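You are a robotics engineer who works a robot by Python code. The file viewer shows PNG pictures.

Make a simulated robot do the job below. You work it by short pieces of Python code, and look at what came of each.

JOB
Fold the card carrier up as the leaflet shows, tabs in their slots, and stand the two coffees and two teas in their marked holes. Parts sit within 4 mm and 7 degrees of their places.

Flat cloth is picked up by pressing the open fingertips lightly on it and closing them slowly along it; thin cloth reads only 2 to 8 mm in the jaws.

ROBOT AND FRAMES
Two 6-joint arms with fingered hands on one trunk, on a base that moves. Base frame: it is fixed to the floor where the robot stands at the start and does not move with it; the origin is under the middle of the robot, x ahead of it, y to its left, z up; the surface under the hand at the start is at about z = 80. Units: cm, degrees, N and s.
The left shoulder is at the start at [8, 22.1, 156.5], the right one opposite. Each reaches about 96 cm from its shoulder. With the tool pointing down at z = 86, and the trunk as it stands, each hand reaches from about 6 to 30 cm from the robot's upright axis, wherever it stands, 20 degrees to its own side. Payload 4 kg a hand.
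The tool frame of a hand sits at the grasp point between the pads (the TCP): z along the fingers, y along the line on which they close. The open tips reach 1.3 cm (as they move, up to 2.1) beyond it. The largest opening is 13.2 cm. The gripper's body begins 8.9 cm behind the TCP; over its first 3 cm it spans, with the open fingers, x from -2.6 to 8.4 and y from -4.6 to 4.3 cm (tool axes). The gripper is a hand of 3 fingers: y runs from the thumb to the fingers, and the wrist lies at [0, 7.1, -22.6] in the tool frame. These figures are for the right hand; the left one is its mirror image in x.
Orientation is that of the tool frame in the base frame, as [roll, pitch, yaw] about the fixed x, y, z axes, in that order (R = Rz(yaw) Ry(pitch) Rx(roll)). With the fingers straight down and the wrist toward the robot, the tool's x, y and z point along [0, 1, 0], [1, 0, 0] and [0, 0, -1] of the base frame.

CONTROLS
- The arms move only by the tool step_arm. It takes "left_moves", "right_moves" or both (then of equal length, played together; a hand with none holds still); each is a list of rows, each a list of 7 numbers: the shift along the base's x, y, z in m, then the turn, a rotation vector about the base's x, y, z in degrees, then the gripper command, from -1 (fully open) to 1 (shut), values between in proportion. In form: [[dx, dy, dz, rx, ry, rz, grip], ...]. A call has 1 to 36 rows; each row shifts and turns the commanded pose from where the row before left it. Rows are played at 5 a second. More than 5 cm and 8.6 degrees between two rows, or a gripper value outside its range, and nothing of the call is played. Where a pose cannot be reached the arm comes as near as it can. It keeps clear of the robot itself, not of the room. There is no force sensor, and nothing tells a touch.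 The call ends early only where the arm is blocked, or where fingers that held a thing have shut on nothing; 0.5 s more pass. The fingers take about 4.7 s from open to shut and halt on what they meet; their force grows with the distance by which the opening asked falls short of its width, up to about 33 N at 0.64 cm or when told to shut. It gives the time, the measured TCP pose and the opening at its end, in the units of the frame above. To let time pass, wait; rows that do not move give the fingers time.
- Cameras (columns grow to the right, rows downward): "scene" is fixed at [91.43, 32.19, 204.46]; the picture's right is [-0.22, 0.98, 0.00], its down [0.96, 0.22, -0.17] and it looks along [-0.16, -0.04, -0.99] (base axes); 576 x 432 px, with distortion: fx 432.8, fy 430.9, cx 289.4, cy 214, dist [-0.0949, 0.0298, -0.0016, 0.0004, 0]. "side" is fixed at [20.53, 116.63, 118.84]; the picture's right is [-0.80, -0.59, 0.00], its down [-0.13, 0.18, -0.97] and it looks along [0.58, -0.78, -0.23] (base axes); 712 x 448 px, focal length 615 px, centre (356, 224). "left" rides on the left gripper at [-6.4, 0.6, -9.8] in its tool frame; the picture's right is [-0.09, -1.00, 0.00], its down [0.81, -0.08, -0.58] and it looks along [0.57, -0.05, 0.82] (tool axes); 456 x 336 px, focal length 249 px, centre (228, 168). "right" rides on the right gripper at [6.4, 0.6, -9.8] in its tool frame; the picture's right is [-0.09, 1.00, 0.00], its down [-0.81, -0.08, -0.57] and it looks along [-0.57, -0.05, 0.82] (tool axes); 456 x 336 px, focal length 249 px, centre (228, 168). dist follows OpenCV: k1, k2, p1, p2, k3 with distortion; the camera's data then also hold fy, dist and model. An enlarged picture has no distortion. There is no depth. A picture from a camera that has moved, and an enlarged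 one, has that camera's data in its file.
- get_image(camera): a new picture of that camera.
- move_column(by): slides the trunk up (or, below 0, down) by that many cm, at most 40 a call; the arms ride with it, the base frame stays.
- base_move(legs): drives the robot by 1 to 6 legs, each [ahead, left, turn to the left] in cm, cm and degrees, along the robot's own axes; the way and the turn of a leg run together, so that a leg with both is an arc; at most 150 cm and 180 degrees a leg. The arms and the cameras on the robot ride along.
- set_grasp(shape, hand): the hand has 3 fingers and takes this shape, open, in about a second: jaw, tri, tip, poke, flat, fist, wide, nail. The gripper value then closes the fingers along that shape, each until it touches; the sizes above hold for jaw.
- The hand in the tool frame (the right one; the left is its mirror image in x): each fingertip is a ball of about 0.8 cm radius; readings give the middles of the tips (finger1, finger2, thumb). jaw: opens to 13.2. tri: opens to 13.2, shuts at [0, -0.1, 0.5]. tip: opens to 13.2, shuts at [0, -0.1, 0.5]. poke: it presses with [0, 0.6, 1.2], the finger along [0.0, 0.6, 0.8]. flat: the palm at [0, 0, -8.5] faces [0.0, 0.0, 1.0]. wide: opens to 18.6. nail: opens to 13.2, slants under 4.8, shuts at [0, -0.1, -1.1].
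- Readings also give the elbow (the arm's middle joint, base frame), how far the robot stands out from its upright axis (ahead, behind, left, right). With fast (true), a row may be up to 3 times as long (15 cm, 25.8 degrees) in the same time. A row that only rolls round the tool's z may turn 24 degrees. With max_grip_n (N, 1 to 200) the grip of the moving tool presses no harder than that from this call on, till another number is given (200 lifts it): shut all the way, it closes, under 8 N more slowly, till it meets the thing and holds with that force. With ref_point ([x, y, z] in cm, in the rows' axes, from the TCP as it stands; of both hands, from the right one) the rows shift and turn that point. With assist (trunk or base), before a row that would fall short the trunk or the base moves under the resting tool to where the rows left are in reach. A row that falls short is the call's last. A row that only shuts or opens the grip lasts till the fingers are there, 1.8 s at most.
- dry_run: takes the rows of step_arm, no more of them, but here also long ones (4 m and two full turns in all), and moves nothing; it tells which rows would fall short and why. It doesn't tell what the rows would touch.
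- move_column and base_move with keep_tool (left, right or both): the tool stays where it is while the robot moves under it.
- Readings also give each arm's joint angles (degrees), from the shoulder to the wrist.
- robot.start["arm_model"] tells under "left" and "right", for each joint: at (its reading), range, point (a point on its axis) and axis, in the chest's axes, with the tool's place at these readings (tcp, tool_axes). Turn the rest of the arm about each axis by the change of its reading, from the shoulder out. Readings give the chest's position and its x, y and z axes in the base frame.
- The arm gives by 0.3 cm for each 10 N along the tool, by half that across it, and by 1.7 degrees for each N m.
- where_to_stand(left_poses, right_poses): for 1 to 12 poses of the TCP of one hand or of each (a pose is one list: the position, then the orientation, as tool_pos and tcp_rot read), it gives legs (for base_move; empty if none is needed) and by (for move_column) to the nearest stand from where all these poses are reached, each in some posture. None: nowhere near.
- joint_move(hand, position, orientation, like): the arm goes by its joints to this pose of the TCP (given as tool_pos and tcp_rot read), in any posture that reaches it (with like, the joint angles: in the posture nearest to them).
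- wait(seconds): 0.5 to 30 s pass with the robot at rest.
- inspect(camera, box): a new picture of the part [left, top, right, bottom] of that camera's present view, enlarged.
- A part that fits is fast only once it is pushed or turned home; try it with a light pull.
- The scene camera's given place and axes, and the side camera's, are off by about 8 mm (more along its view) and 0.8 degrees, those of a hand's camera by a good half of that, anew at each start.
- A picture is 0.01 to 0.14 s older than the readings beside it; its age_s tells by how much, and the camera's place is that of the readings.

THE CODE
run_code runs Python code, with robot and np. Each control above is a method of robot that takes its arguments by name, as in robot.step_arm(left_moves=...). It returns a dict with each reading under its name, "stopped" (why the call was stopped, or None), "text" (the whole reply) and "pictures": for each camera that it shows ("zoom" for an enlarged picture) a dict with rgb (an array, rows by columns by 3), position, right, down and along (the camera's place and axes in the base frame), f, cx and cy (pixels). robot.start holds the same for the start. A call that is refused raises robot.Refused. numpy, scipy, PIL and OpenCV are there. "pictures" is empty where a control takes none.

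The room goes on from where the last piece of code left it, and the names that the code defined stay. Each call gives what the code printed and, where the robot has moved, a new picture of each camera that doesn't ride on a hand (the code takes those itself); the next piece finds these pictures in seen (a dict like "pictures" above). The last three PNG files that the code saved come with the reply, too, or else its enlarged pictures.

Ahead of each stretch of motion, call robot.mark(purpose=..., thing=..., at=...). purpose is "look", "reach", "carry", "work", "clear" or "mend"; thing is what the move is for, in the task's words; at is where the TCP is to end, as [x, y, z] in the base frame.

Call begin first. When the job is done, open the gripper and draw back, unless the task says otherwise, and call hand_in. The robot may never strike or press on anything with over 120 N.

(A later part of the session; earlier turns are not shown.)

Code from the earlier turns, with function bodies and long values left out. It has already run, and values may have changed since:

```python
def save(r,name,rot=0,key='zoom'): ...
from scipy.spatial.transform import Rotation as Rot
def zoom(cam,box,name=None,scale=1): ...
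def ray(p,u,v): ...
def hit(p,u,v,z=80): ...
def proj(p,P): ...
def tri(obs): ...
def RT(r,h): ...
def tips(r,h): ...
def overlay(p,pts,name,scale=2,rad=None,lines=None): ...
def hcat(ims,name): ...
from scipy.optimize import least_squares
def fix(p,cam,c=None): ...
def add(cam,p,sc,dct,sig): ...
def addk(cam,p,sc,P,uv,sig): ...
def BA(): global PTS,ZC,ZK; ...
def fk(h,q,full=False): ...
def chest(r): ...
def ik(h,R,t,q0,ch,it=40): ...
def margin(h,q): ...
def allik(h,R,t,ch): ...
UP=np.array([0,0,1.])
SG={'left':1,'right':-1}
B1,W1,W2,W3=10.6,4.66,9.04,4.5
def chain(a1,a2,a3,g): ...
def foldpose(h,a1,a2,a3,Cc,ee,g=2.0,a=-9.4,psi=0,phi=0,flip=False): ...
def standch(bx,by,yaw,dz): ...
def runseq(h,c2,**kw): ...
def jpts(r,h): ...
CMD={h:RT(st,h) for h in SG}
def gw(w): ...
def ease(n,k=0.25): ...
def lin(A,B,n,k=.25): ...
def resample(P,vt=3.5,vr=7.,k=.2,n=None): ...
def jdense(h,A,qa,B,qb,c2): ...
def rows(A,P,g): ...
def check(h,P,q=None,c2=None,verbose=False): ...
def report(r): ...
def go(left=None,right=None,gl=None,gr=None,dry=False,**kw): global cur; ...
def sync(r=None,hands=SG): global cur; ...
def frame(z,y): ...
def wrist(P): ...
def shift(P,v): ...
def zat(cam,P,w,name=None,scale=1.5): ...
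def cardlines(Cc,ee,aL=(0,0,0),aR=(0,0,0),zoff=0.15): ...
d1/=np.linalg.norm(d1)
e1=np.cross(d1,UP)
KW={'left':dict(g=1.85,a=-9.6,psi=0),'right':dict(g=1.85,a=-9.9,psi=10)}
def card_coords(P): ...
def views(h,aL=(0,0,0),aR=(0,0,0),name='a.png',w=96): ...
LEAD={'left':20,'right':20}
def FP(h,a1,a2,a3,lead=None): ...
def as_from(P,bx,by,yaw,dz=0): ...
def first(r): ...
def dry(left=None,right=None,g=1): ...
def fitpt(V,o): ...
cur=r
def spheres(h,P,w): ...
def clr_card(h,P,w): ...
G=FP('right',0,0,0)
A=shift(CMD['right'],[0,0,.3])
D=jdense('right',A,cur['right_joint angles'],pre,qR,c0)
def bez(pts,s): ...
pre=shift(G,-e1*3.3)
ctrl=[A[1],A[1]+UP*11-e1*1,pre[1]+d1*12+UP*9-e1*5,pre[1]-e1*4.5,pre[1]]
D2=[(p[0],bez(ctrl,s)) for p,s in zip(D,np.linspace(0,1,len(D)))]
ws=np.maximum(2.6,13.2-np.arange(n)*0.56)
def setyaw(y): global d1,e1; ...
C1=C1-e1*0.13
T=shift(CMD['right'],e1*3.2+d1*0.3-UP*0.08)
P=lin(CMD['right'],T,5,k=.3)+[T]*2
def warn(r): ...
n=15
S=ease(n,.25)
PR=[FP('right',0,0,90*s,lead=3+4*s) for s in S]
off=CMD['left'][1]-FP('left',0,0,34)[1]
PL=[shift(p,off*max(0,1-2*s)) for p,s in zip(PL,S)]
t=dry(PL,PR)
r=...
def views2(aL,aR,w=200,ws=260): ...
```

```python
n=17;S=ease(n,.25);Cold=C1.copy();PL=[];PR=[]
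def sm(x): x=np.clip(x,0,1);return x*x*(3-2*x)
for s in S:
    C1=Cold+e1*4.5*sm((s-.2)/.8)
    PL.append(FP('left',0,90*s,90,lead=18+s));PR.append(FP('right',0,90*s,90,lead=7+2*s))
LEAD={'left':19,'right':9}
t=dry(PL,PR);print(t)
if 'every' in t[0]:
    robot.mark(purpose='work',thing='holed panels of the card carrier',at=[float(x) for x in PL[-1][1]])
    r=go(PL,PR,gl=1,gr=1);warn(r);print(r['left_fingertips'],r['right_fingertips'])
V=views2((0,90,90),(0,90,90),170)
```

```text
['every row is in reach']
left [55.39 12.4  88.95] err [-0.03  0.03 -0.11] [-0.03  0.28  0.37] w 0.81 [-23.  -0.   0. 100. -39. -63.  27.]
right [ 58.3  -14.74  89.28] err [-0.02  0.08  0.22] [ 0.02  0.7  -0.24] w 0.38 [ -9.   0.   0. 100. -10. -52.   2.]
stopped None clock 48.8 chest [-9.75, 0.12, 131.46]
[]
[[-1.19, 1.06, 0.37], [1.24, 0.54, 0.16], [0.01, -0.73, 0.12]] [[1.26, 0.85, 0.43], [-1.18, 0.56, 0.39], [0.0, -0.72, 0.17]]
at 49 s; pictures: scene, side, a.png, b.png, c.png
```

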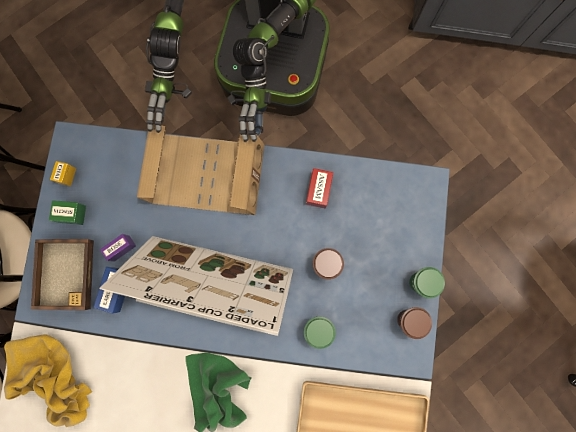

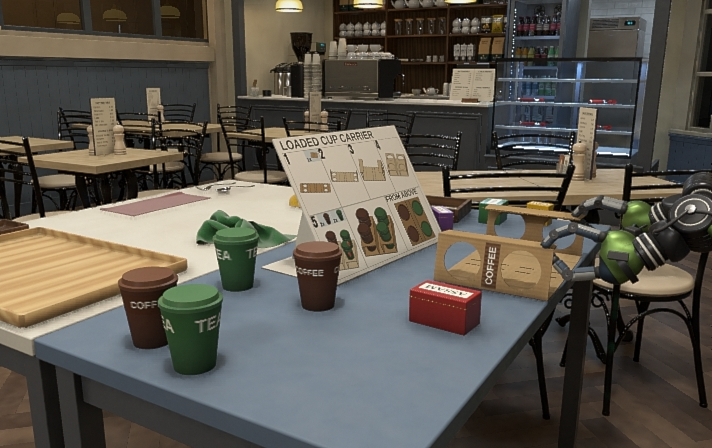

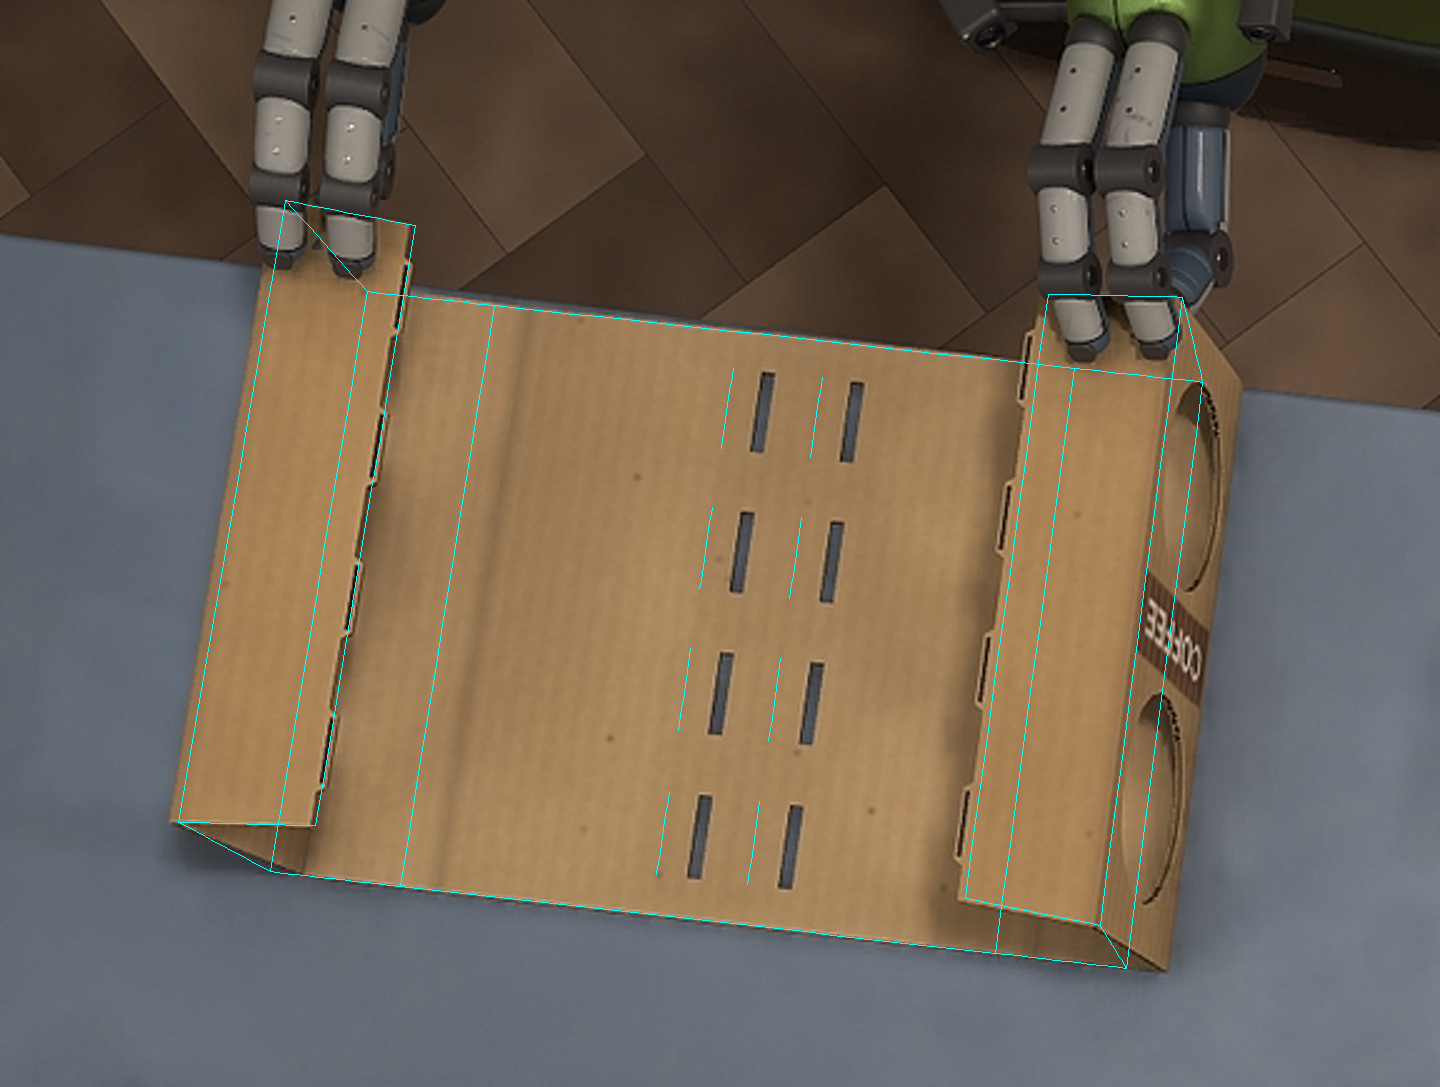

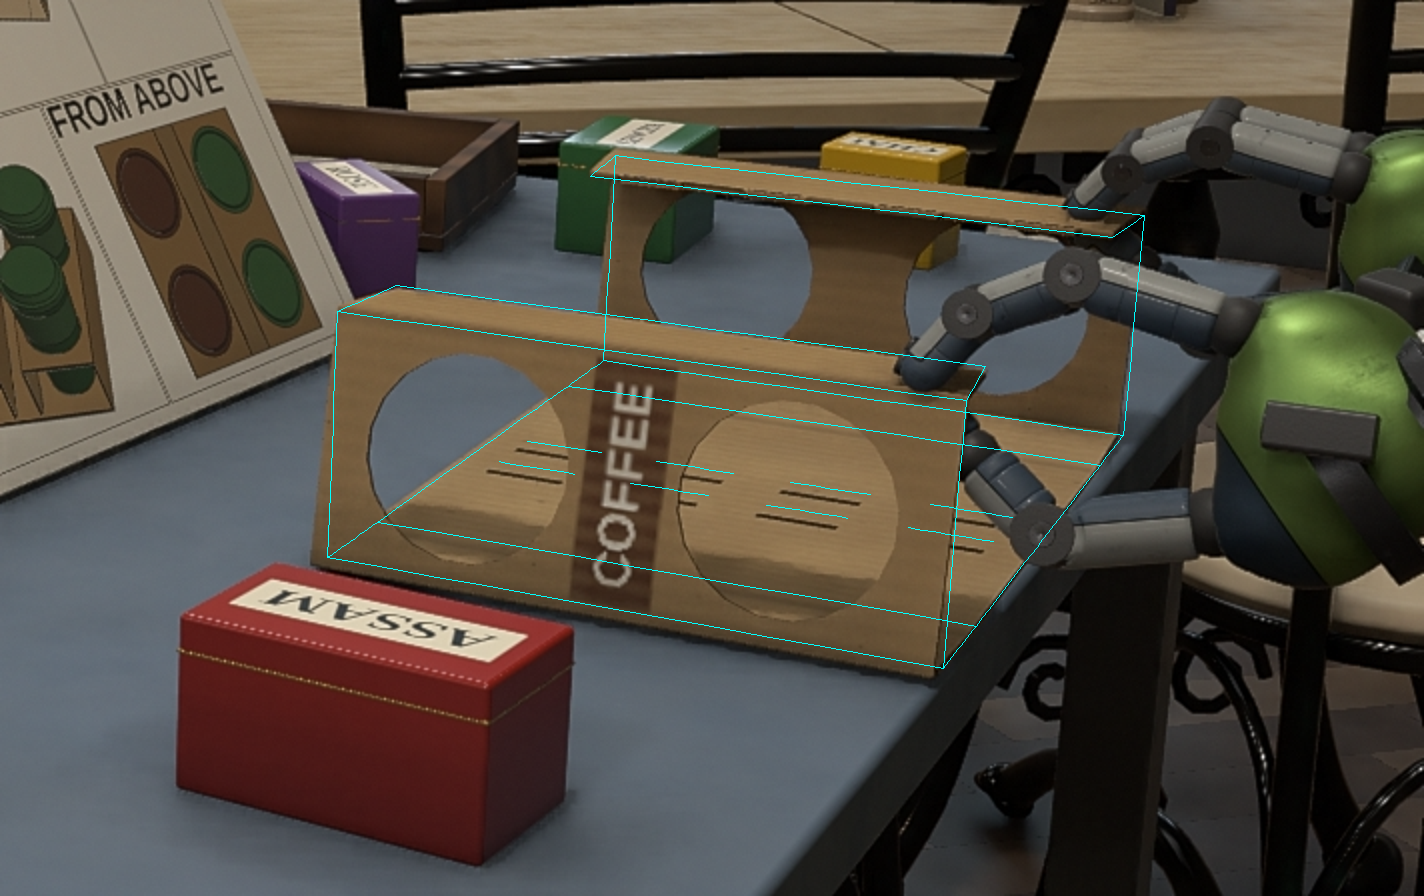

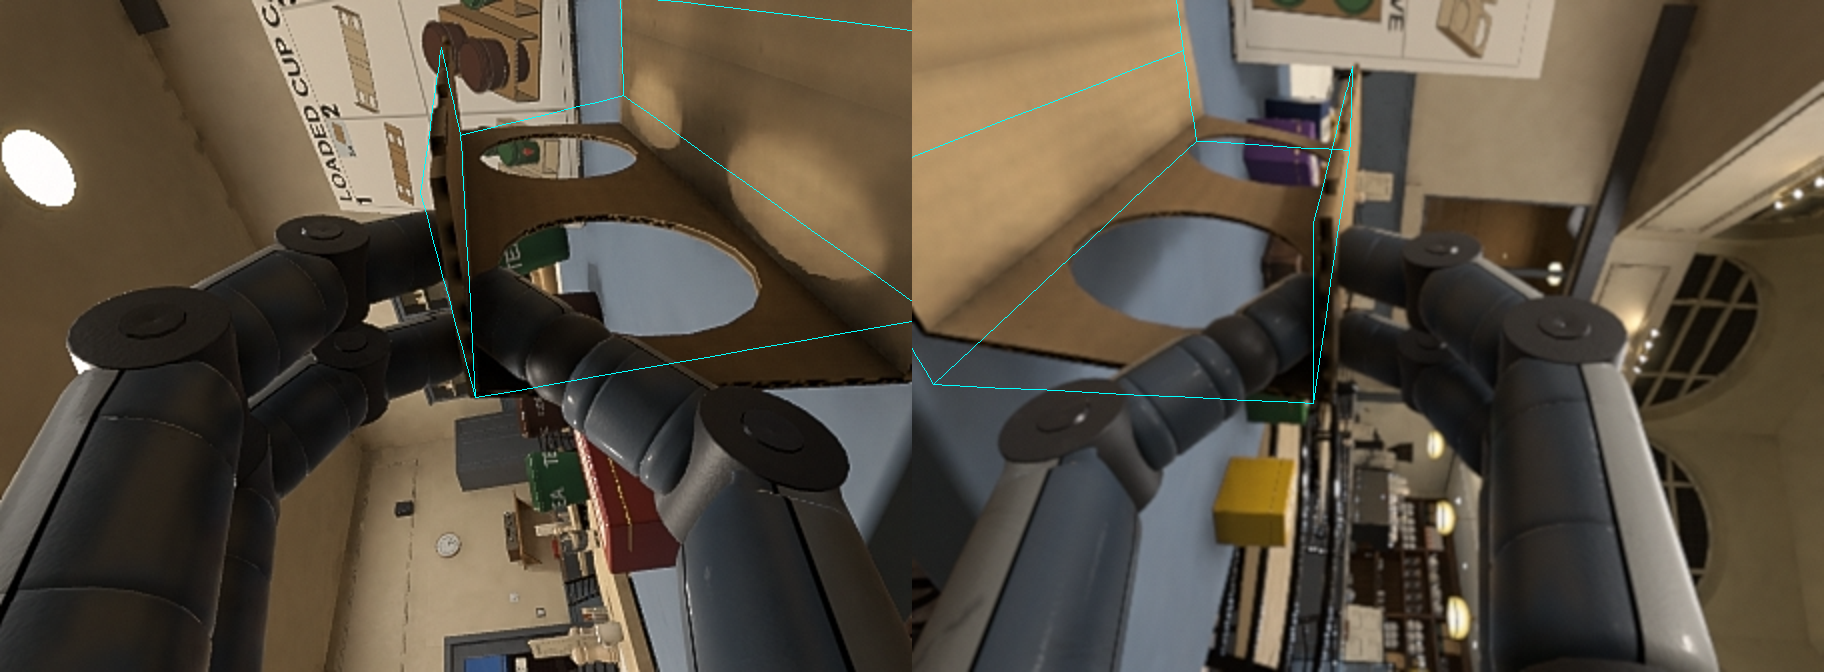

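```python
SA=[-7.83,-2.61,2.61,7.83]
def fitbase(p,sc,obs,z=80.22):
    global C1
    M=np.array([k for k in obs]);W=np.array([hit(p,u/sc,v/sc,z)[:2] for u,v in obs.values()])
    def res(x):
        ee=np.array([np.cos(x[2]),np.sin(x[2])]);dd=np.array([-ee[1],ee[0]]);return (x[:2]+M[:,:1]*ee+M[:,1:]*dd-W).ravel()
    s=least_squares(res,[C1[0],C1[1],.1]);Cn=np.array([s.x[0],s.x[1],C1[2]]);print('shift',card_coords(Cn),'yaw',np.degrees(s.x[2]),'res',np.abs(s.fun).max())
    C1=Cn;setyaw(np.degrees(s.x[2]))
fitbase(V['scene'],2.5,{(SA[0],-1.62):(763,412),(SA[1],-1.62):(742,552),(SA[2],-1.62):(721,693),(SA[3],-1.62):(700,837),(SA[0],1.62):(852,422),(SA[1],1.62):(832,562),(SA[2],1.62):(812,703),(SA[3],1.62):(791,847)})
print('L end far',fitpt(V,{'scene':(958/2.5,899/2.5),'side':(403/2,287/2)}))
print('L c3 far',fitpt(V,{'scene':(1094/2.5,925/2.5),'side':(338/2,309/2)}))
print('R end far',fitpt(V,{'scene':(314/2.5,825/2.5),'side':(589/2,173/2)}))
print('R c3 far',fitpt(V,{'scene':(173/2.5,822/2.5),'side':(616/2,151/2)}))
print('R end near',fitpt(V,{'scene':(409/2.5,225/2.5),'side':(1111/2,230/2),'right':((1328-912)/2,218/2)}))
for h in SG: print(h,card_coords(CMD[h][1]),card_coords(RT(cur,h)[1]))
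LEAD={'left':15,'right':12}
for h in SG: KW[h]['a']=card_coords(CMD[h][1])[0,0]
KW['left']['g']=1.4;KW['right']['g']=1.75
n=14;S=ease(n,.25)
A0=FP('left',0,99,85);off=CMD['left'][1]-A0[1];print(off)
PL=[shift(FP('left',70*s,99-9*s,85+5*s),off*(1-s)) for s in S]
HR=shift(FP('right',0,86,92),[0,0,-.25]);print(HR[1]-CMD['right'][1])
PR=lin(CMD['right'],HR,4)+[HR]*(n-4)
print(dry(PL+[FP('left',a,90,90) for a in (80,90)],PR+[HR]*2))
print(np.array([np.linalg.norm(wrist(a)-wrist(b)) for a,b in zip(PL,PR)]))
```

```text
shift [[-0.    1.32  0.  ]] yaw 6.4072201364690615 res 0.020845419792500763
L end far (array([10.31,  9.14,  8.92]), array([0.09, 0.09]))
L c3 far (array([10.8 , 13.74,  9.09]), array([0.02, 0.02]))
R end far (array([ 10.37, -12.1 ,   9.18]), array([0.03, 0.03]))
R c3 far (array([ 10.77, -16.72,   9.23]), array([0., 0.]))
R end near (array([-10.27, -12.1 ,   9.32]), array([0.09, 0.03, 0.1 ]))
left [[-9.47 12.4   9.04]] [[-9.49 12.43  8.93]]
right [[ -9.62 -14.95   9.04]] [[ -9.63 -14.86   9.26]]
[ 0.01 -0.04  0.21]
[-0.09  0.8  -0.21]
['every row is in reach']
[23.25 22.17 20.67 18.99 17.59 16.26 15.06 14.02 13.2  12.65 12.42 12.49 12.67 12.8 ]
at 49 s; pictures: scene, side
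```

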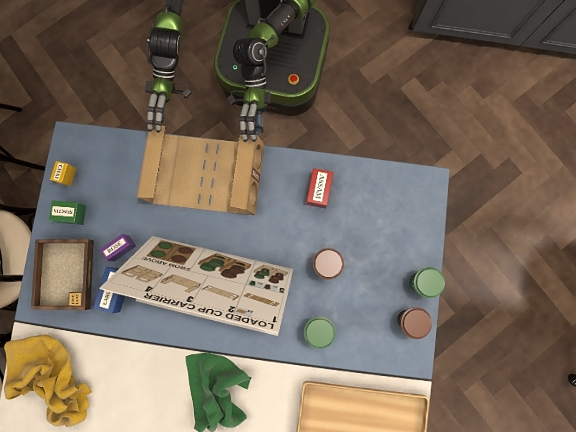

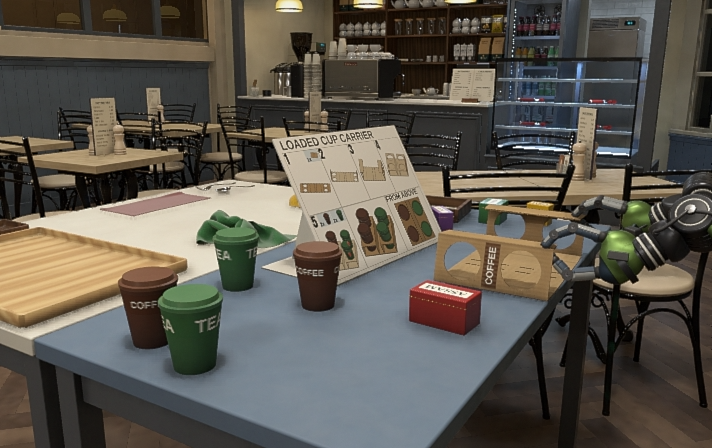

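```python
HR=shift(FP('right',0,85,93),[0,0,-.25])
PR=lin(CMD['right'],HR,4)+[HR]*(n-4)
from scipy.spatial import cKDTree
def cyl(c,ax,r,l0,l1):
    u=np.cross(ax,[.3,.2,.9]);u/=np.linalg.norm(u);v=np.cross(ax,u);t=np.linspace(0,6.28,24)
    return np.concatenate([c+ax*l+r*(np.outer(np.cos(t),u)+np.outer(np.sin(t),v)) for l in np.linspace(l0,l1,7)])
def cloud(h,P,q):
    R,t,Pj,A=fk(h,q,True);w=wrist(P);f=Pj[3]-Pj[5];f/=np.linalg.norm(f)
    return np.r_[cyl(w,A[5],4.4,-4.7,4.7),cyl(w,f,4.6,3,8),cyl(w,f,3.3,8,22),cyl(w,f,5,22,34)]
QL=check('left',PL)[1];QR=check('right',PR)[1]
dm=np.array([cKDTree(cloud('left',a,qa)).query(cloud('right',b,qb))[0].min() for a,b,qa,qb in zip(PL,PR,QL,QR)]);print(dm)
if dm.min()>1.2:
    robot.mark(purpose='work',thing='left side of the card carrier',at=[float(x) for x in FP('left',90,90,90)[1]])
    r=go(PL,PR,gl=1,gr=1);warn(r);print(r['left_fingertips'],r['right_fingertips'])
    V=views2((70,90,90),(0,85,93),170)
```

```text
[12.02 11.11  9.94  8.84  7.7   6.73  5.49  4.64  4.1   3.47  2.56  1.75  1.11  0.76]
at 49 s; pictures: none, as the robot has not moved
```

```python
PLx=PL+[FP('left',a,90,90) for a in (75,80,85,90)];QL=check('left',PLx)[1]
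def yawed(P,deg,ax=UP): return Rot.from_rotvec(np.array(ax)*np.radians(deg)).as_matrix()@P[0],P[1]
for a2,a3 in ((85,93),(81,98),(81,90),(85,80),(81,80),(85,70)):
    H=shift(FP('right',0,a2,a3),[0,0,-.25]);qb=check('right',[H])[1][0];T=cKDTree(cloud('right',H,qb))
    print(a2,a3,np.array([T.query(cloud('left',a,qa))[0].min() for a,qa in zip(PLx,QL)])[8:])
print(QL[-1])
```

```text
85 93 [4.1  3.47 2.56 1.75 1.11 0.76 1.12 2.63 4.14 5.27]
81 98 [4.57 3.93 3.1  2.27 1.66 1.28 1.19 2.52 4.13 5.47]
81 90 [5.1  4.32 3.47 2.6  1.82 1.6  2.07 3.5  5.05 6.39]
85 80 [4.95 4.19 3.21 2.27 1.71 1.62 2.57 4.1  5.59 6.75]
81 80 [5.83 5.07 4.04 3.06 2.59 2.51 3.25 4.7  6.21 7.59]
85 70 [5.87 4.97 3.96 2.97 2.7  2.77 3.71 5.23 6.7  7.95]
[ -38.72   21.67    0.     45.76 -100.95  -88.28   11.66]
at 49 s; pictures: none, as the robot has not moved
```

```python
HR=shift(FP('right',0,82,87),[0,0,-.25])
PR=lin(CMD['right'],HR,6)+[HR]*(n-6)
PL=[shift(FP('left',72*s,99-9*s,85+5*s),off*(1-s)) for s in S]
t=dry(PL,PR);print(t)
if 'every' in t[0]:
    robot.mark(purpose='work',thing='left side of the card carrier',at=[float(x) for x in FP('left',90,90,90)[1]])
    r=go(PL,PR,gl=1,gr=1);warn(r);print(r['left_fingertips'],r['right_fingertips'])
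    V=views2((72,90,90),(0,82,87),170)
```

```text
['every row is in reach']
left [56.48  3.07 85.89] err [ 0.02  0.03 -0.02] [-0.3  -0.    0.39] w 0.82 [-38.  16.   0.  64. -89. -84.  13.]
right [ 58.43 -14.85  89.15] err [ 0.12 -0.17  0.09] [ 0.24  0.53 -0.11] w 0.32 [ -8.   0.   0. 100.  -2. -51.   1.]
stopped None clock 52.1 chest [-9.72, -0.05, 131.42]
[]
[[-1.19, 1.06, 0.37], [1.21, 0.22, 0.12], [0.03, -0.87, 0.16]] [[1.26, 0.85, 0.43], [-1.18, 0.56, 0.39], [0.0, -0.72, 0.17]]
at 52 s; pictures: scene, side, a.png, b.png, c.png
```

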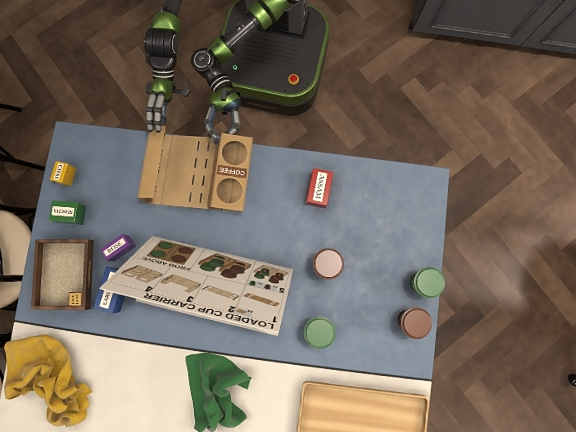

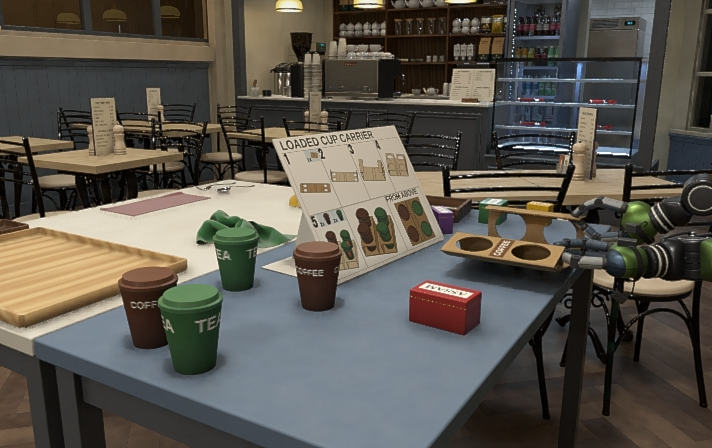

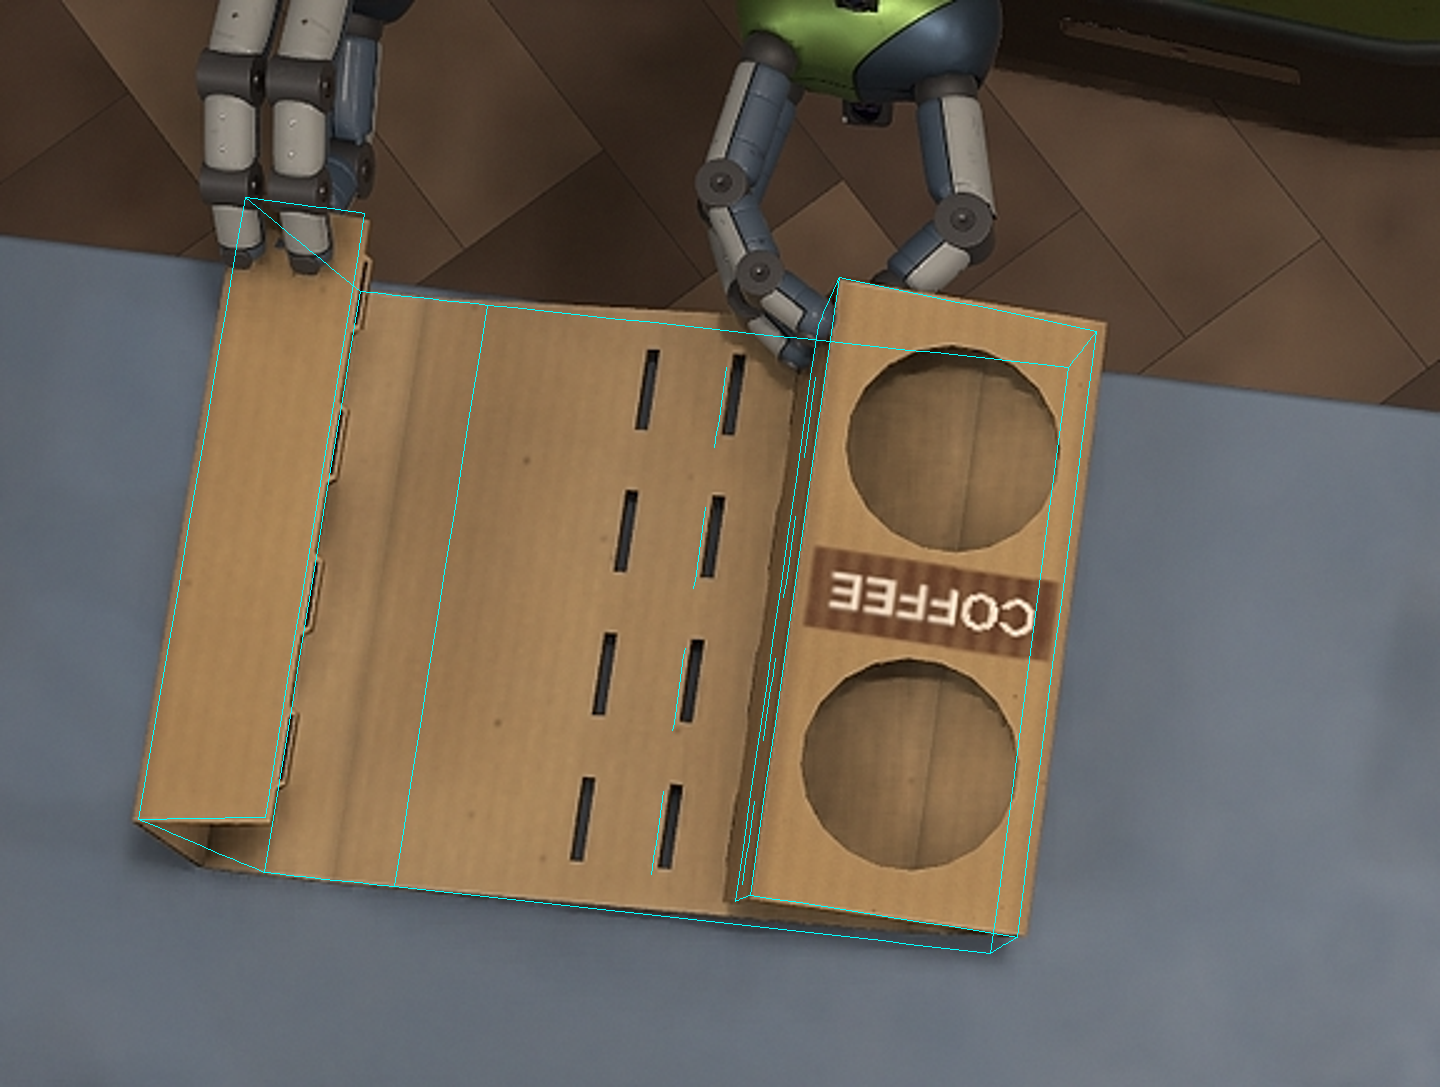

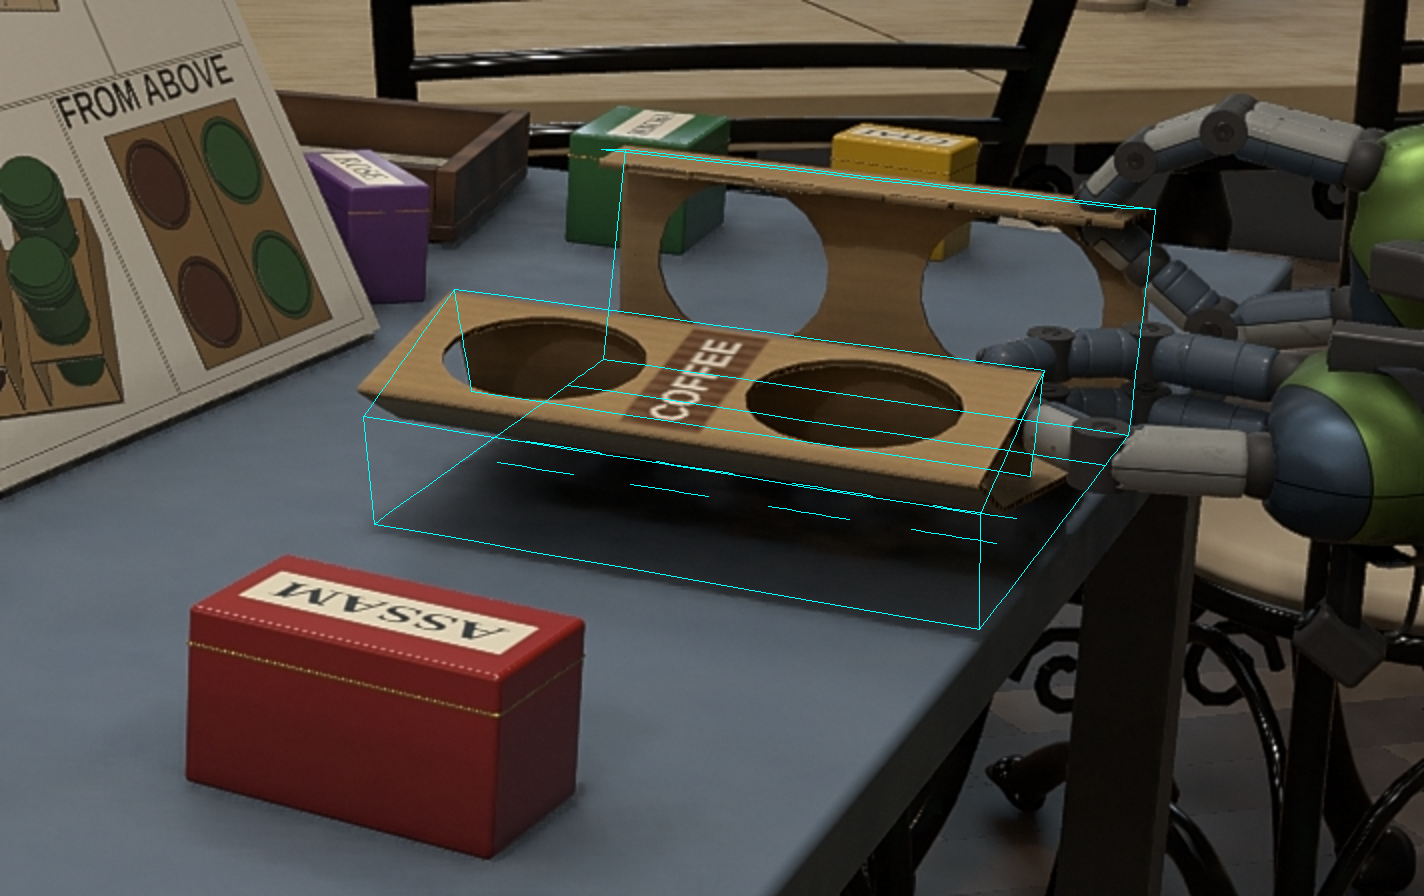

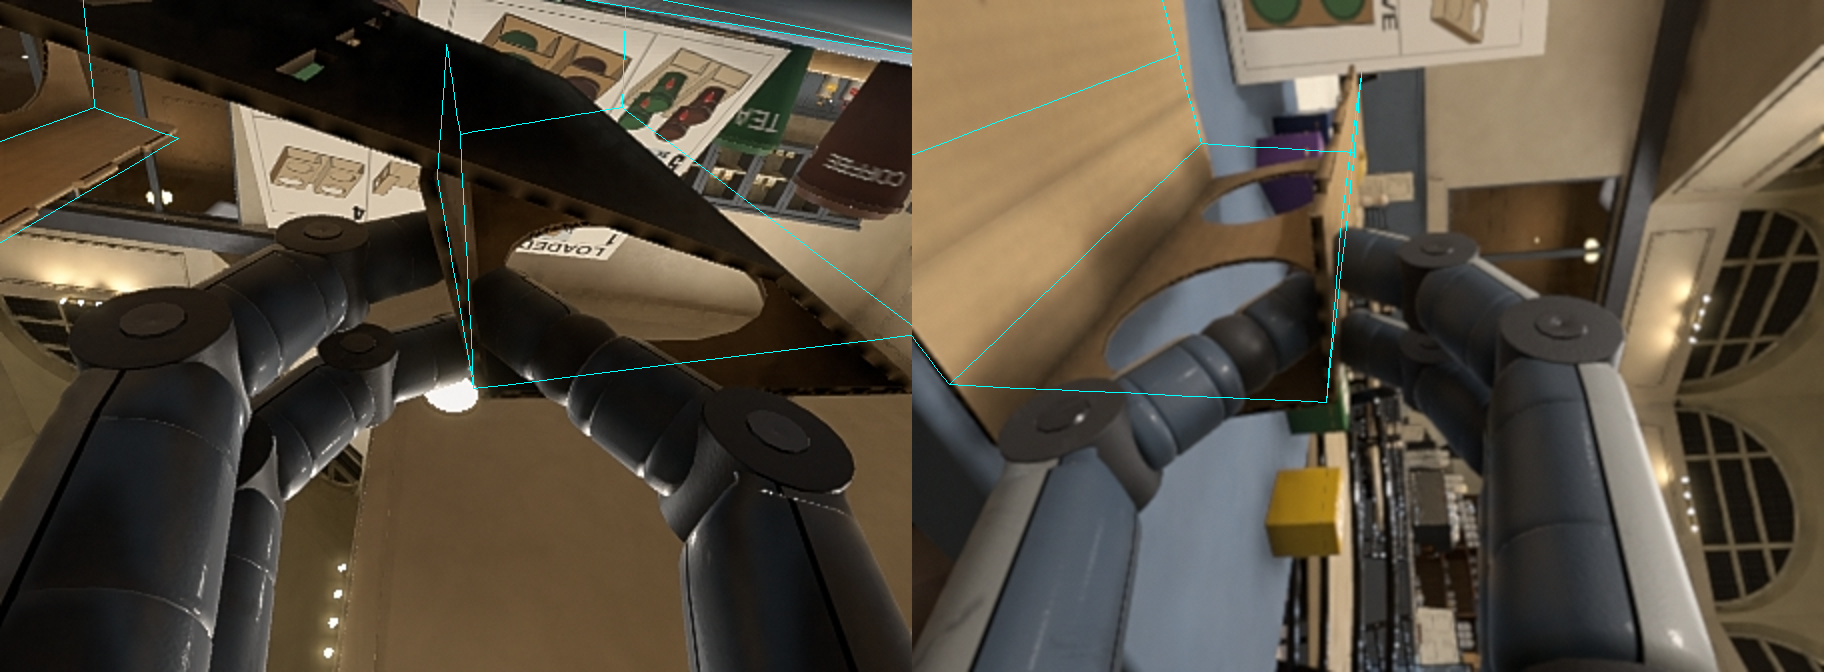

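```python
def cardpt(x,key):
    R=np.stack([e1,d1,UP],1)@Rot.from_euler('xyz',x[3:6],degrees=True).as_matrix();c=C1+e1*x[0]+d1*x[1]+UP*x[2]
    if key[0]=='s': return c+R@[SA[int(key[2])],1.62 if key[1]=='L' else -1.62,.15]
    sg=1 if key[0]=='L' else -1;i=int(key[1])-1;Pp,_=chain(*(x[6:9] if sg>0 else x[9:12]),W3)
    return c+R@[(10.75 if i<3 else 10.36)*(1 if key[2]=='f' else -1),sg*Pp[i,0],Pp[i,1]]
def xlines(x):
    L=[[cardpt(x,k+nf) for k in ('L4','L3','L2','L1','R1','R2','R3','R4')] for nf in 'nf']
    L+=[[cardpt(x,s+i+nf) for nf in 'nf'] for s in 'LR' for i in '1234'];return L
SC={'scene':2.5,'side':2,'left':2,'right':2}
def fitcard(V,obs,x0,sc=SC):
    def res(x):
        out=[]
        for cam,o in obs.items():
            for k,(u,v) in o.items():
                P=cardpt(x,k);p=V[cam];dist=(P-p['position'])@p['along'];out+=list((proj(p,P)[0]-np.array([u,v])/sc[cam])*dist/p['f'])
        return np.r_[out,(x-x0)*1e-3]
    s=least_squares(res,np.array(x0,float));print('pos',s.x[:3],'rot',s.x[3:6],'L',s.x[6:9],'R',s.x[9:],'rms',np.sqrt(np.mean(s.fun**2)).round(3),np.abs(s.fun).max().round(2));return s.x
obs={'scene':{'L2n':(1102,324),'L2f':(1024,934),'L3n':(840,279),'L3f':(748,894),'L4f':(727,898),'sR0':(648,390),'sR1':(626,531),'sR2':(604,673),'sR3':(582,818),'sL0':(734,394),'sL1':(713,536),'sL2':(692,680),'sL3':(670,826),'R2f':(203,866),'R3f':(137,821),'R4f':(268,823),'R4n':(370,221)},
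'side':{'L1n':(1003,507),'L2n':(981,487),'L2f':(358,393),'L3n':(1042,373),'L3f':(455,292),'R3f':(625,149),'R4f':(601,166),'R4n':(1125,222)},
'left':{'L1n':(790,283),'L3n':(470,388),'L4n':(430,172)},'right':{'R4n':(406,217)}}
X=fitcard(V,obs,[0,-2,2,10,0,0,25,130,85,10,85,85])
for k in ('L1','L2','L3','L4','R1','R2','R3','R4'): print(k,card_coords(cardpt(X,k+'n')),card_coords(cardpt(X,k+'f')))
def inhand(X,h):
    s=h[0].upper();R,t=RT(cur,h);c3=cardpt(X,s+'3n');en=cardpt(X,s+'4n');u=en-c3;u-=e1*(u@e1);u/=np.linalg.norm(u)
    th=np.degrees(np.arctan2(u[2],SG[h]*u@d1))%360;y=R[:,1];roll=np.degrees(np.arctan2(SG[h]*y@d1,-y[2]))%360
    n=np.cross(e1*SG[h],u);print(h,'panel',th.round(1),'lead',(roll-th).round(1),'g',((t-c3)@u).round(2),'n',((t-c3)@n).round(2),'depth',((t-c3)@e1).round(2))
for h in SG: inhand(X,h)
```

```text
pos [-0.   -2.3   1.74] rot [ 9.26  0.28 -0.1 ] L [ 16.66 143.68  79.27] R [ 8.7  95.97 81.49] rms 0.082 0.42
L1 [[-10.72   8.18   3.5 ]] [[10.78  8.14  3.4 ]]
L2 [[-10.71  12.37   5.54]] [[10.79 12.33  5.43]]
L3 [[-10.72   3.48   7.17]] [[10.78  3.44  7.07]]
L4 [[-10.35   1.85   2.97]] [[10.37  1.82  2.87]]
R1 [[-10.78 -12.75   0.09]] [[ 10.72 -12.78  -0.01]]
R2 [[-10.79 -17.41   0.05]] [[ 10.71 -17.44  -0.06]]
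R3 [[-10.74 -16.55   9.05]] [[ 10.76 -16.59   8.94]]
R4 [[-10.34 -12.06   9.29]] [[ 10.38 -12.1    9.19]]
left panel 248.9 lead 17.8 g 1.37 n 0.06 depth 1.26
right panel 176.9 lead 3.8 g 1.57 n -0.0 depth 1.23
at 52 s; pictures: none, as the robot has not moved
```

```python
C1=C1-d1*2.16;setyaw(6.33)
KW['left']['g']=1.38;KW['right']['g']=1.6;LEAD['left']=18
def TP(h,s,hh,th,lead=None):
    R,_=FP(h,0,0,th,lead);dd=d1*SG[h];t=np.radians(th);u=np.cos(t)*dd+np.sin(t)*UP
    return R,C1+e1*KW[h]['a']+dd*s+UP*hh-u*(4.8-KW[h]['g'])
TA=TP('left',4.13,0.1,241);print(TA[1]-CMD['left'][1])
PL=lin(CMD['left'],TA,5,k=.3)+[TA]*8
S=ease(8,.3)
PR=[CMD['right']]*5+[shift(FP('right',0,95.5-30.5*s,81.5-1.5*s,lead=4+5*s),[0,0,-.1+.25*np.sin(np.pi*s**.6)-.1*s]) for s in S]
print(PR[5][1]-CMD['right'][1])
t=dry(PL,PR);print(t)
if 'every' in t[0]:
    robot.mark(purpose='work',thing='left side of the card carrier',at=[float(x) for x in TA[1]])
    r=go(PL,PR,gl=1,gr=1);warn(r);print(r['left_fingertips'],r['right_fingertips'])
    V=views2((17,143.5,80),(0,65,80),170)
```

```text
[-0.06  0.63 -2.8 ]
[ 0.03 -0.45  0.16]
['every row is in reach']
left [56.48  3.47 83.34] err [ 0.08 -0.19  0.23] [-0.08 -0.15  0.28] w 0.74 [-37.  16.   0.  61. -85. -82.  21.]
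right [ 58.97 -19.74  89.07] err [0.12 0.03 0.14] [0.15 0.47 0.29] w 0.34 [  5.   1.   0.  98.  32. -54.  -7.]
stopped None clock 55.2 chest [-9.93, -0.06, 131.5]
[]
[[-1.19, 1.06, 0.37], [1.21, 0.22, 0.12], [0.03, -0.87, 0.16]] [[1.26, 0.85, 0.43], [-1.18, 0.56, 0.39], [0.0, -0.72, 0.17]]
at 55 s; pictures: scene, side, a.png, b.png, c.png
```

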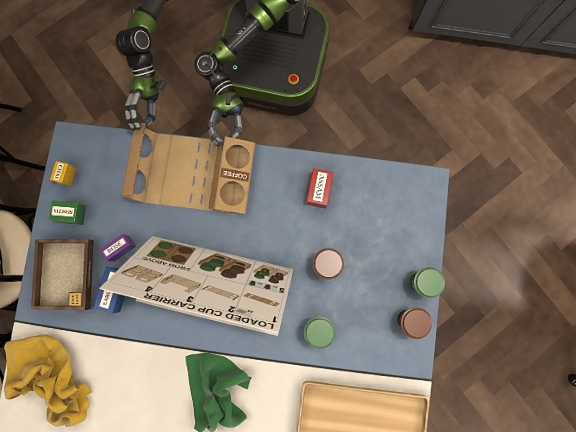

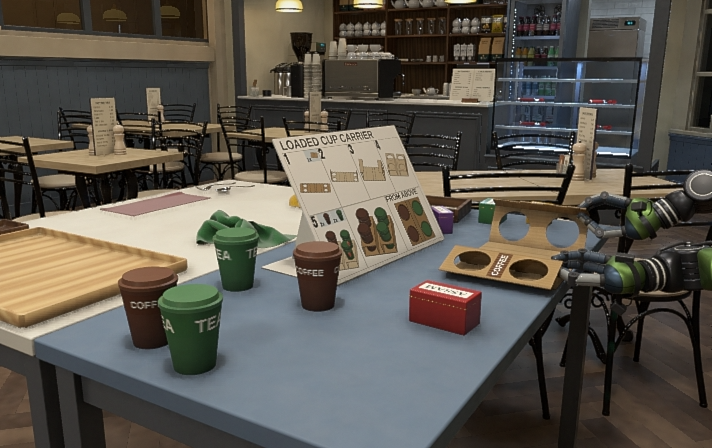

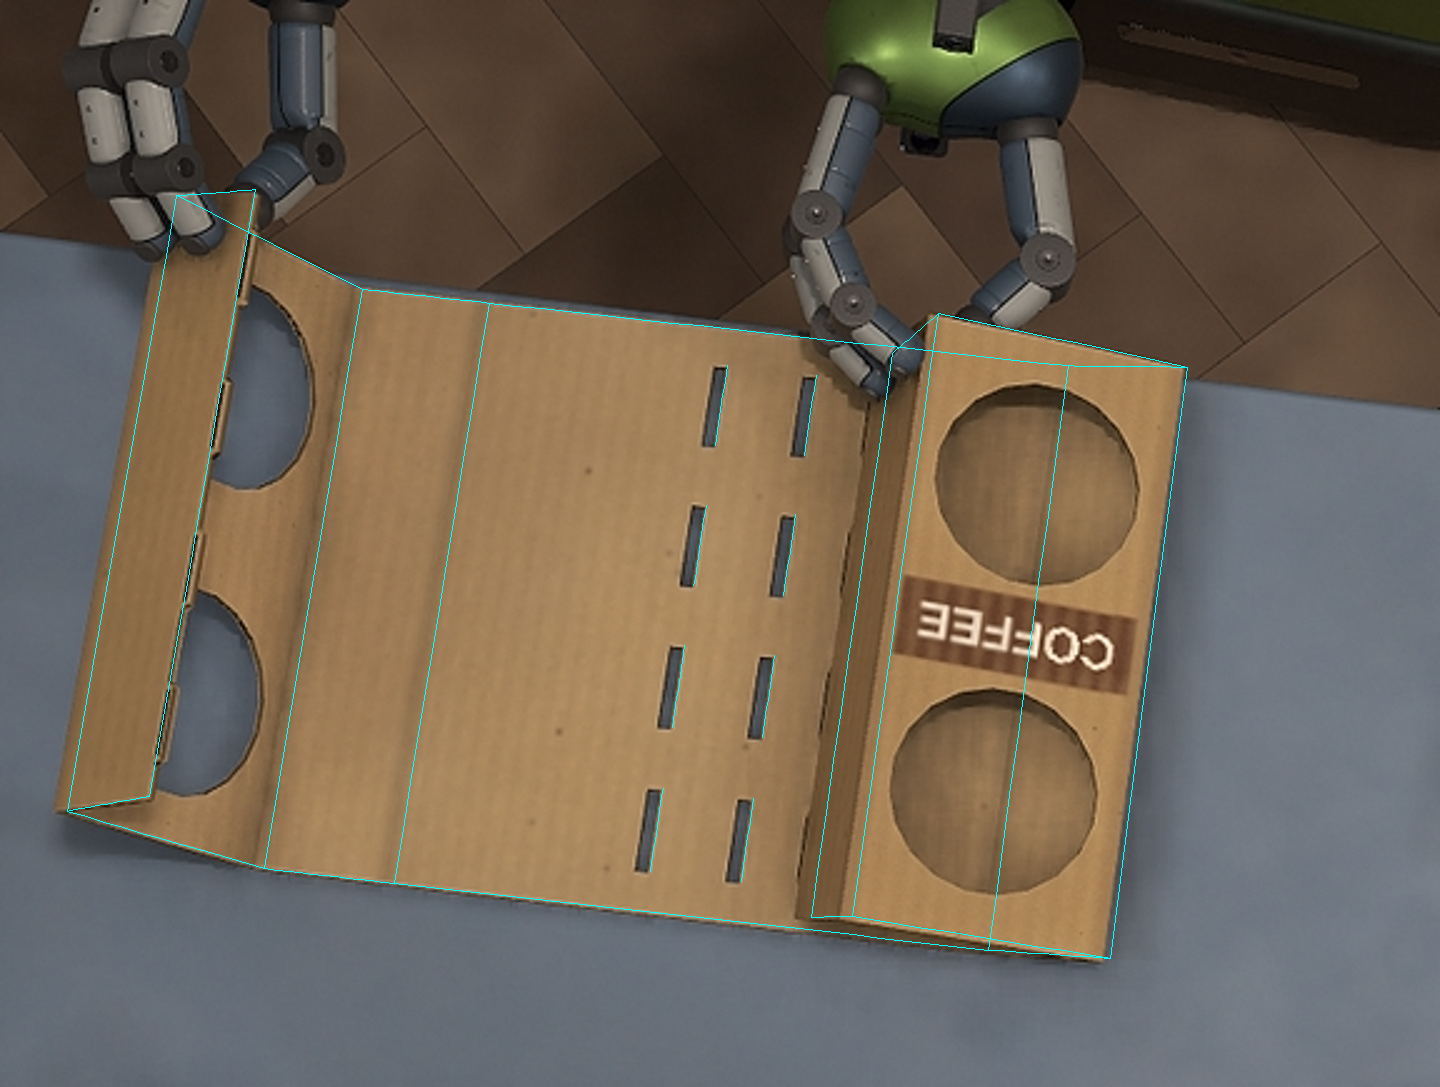

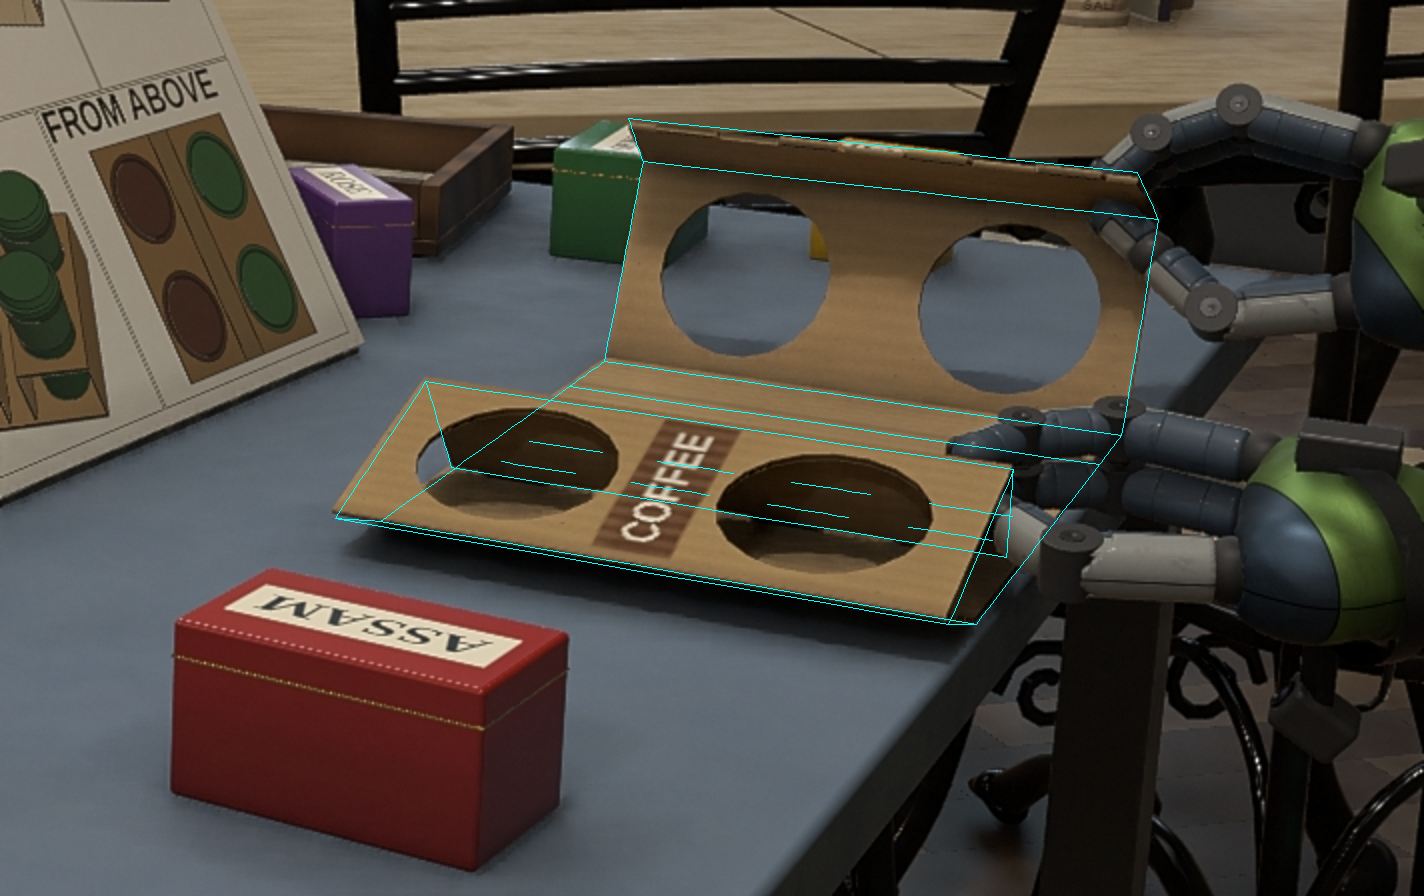

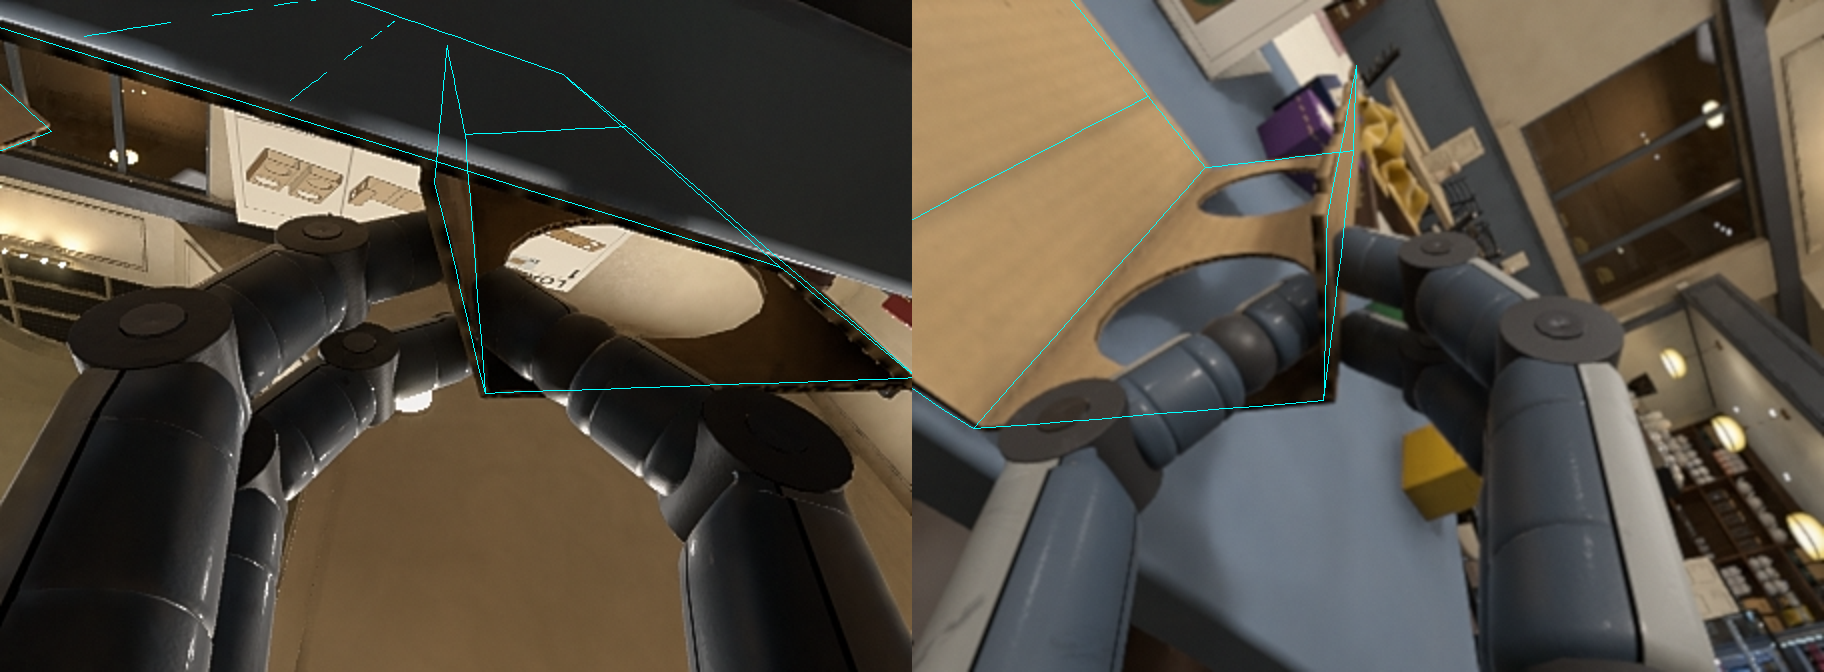

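```python
C1=C1-d1*0.17;LEAD['left']=20
S=ease(9,.3)
PL=[TP('left',4.1-2.65*s,0.42-0.07*s,240+20*s) for s in S]
print(PL[0][1]-CMD['left'][1])
t=dry(PL);print(t)
if 'every' in t[0]:
    robot.mark(purpose='work',thing='left tabs of the card carrier',at=[float(x) for x in PL[-1][1]])
    r=go(PL,gl=1);warn(r);print(r['left_fingertips'],r['right_fingertips'])
    V=views2((81,96,83),(0,65,80),170)
```

```text
[ 0.04 -0.34  0.32]
['every row is in reach']
left [56.78 -0.12 83.83] err [-0.05  0.11  0.09] [-0.26 -0.47  0.53] w 0.68 [-40.  24.   0.  45. -97. -90.  15.]
right [ 59.01 -19.87  89.3 ] err [ 0.16 -0.1   0.37] [-0.03  0.27  0.3 ] w 0.33 [  5.   1.   0.  98.  32. -54.  -7.]
stopped None clock 57.8 chest [-9.9, -0.02, 131.5]
[]
[[-1.27, 0.96, 0.4], [1.21, 0.22, 0.12], [-0.02, -0.82, 0.24]] [[1.24, 0.7, 0.43], [-1.19, 0.75, 0.5], [0.0, -0.72, 0.17]]
at 58 s; pictures: scene, side, a.png, b.png, c.png
```

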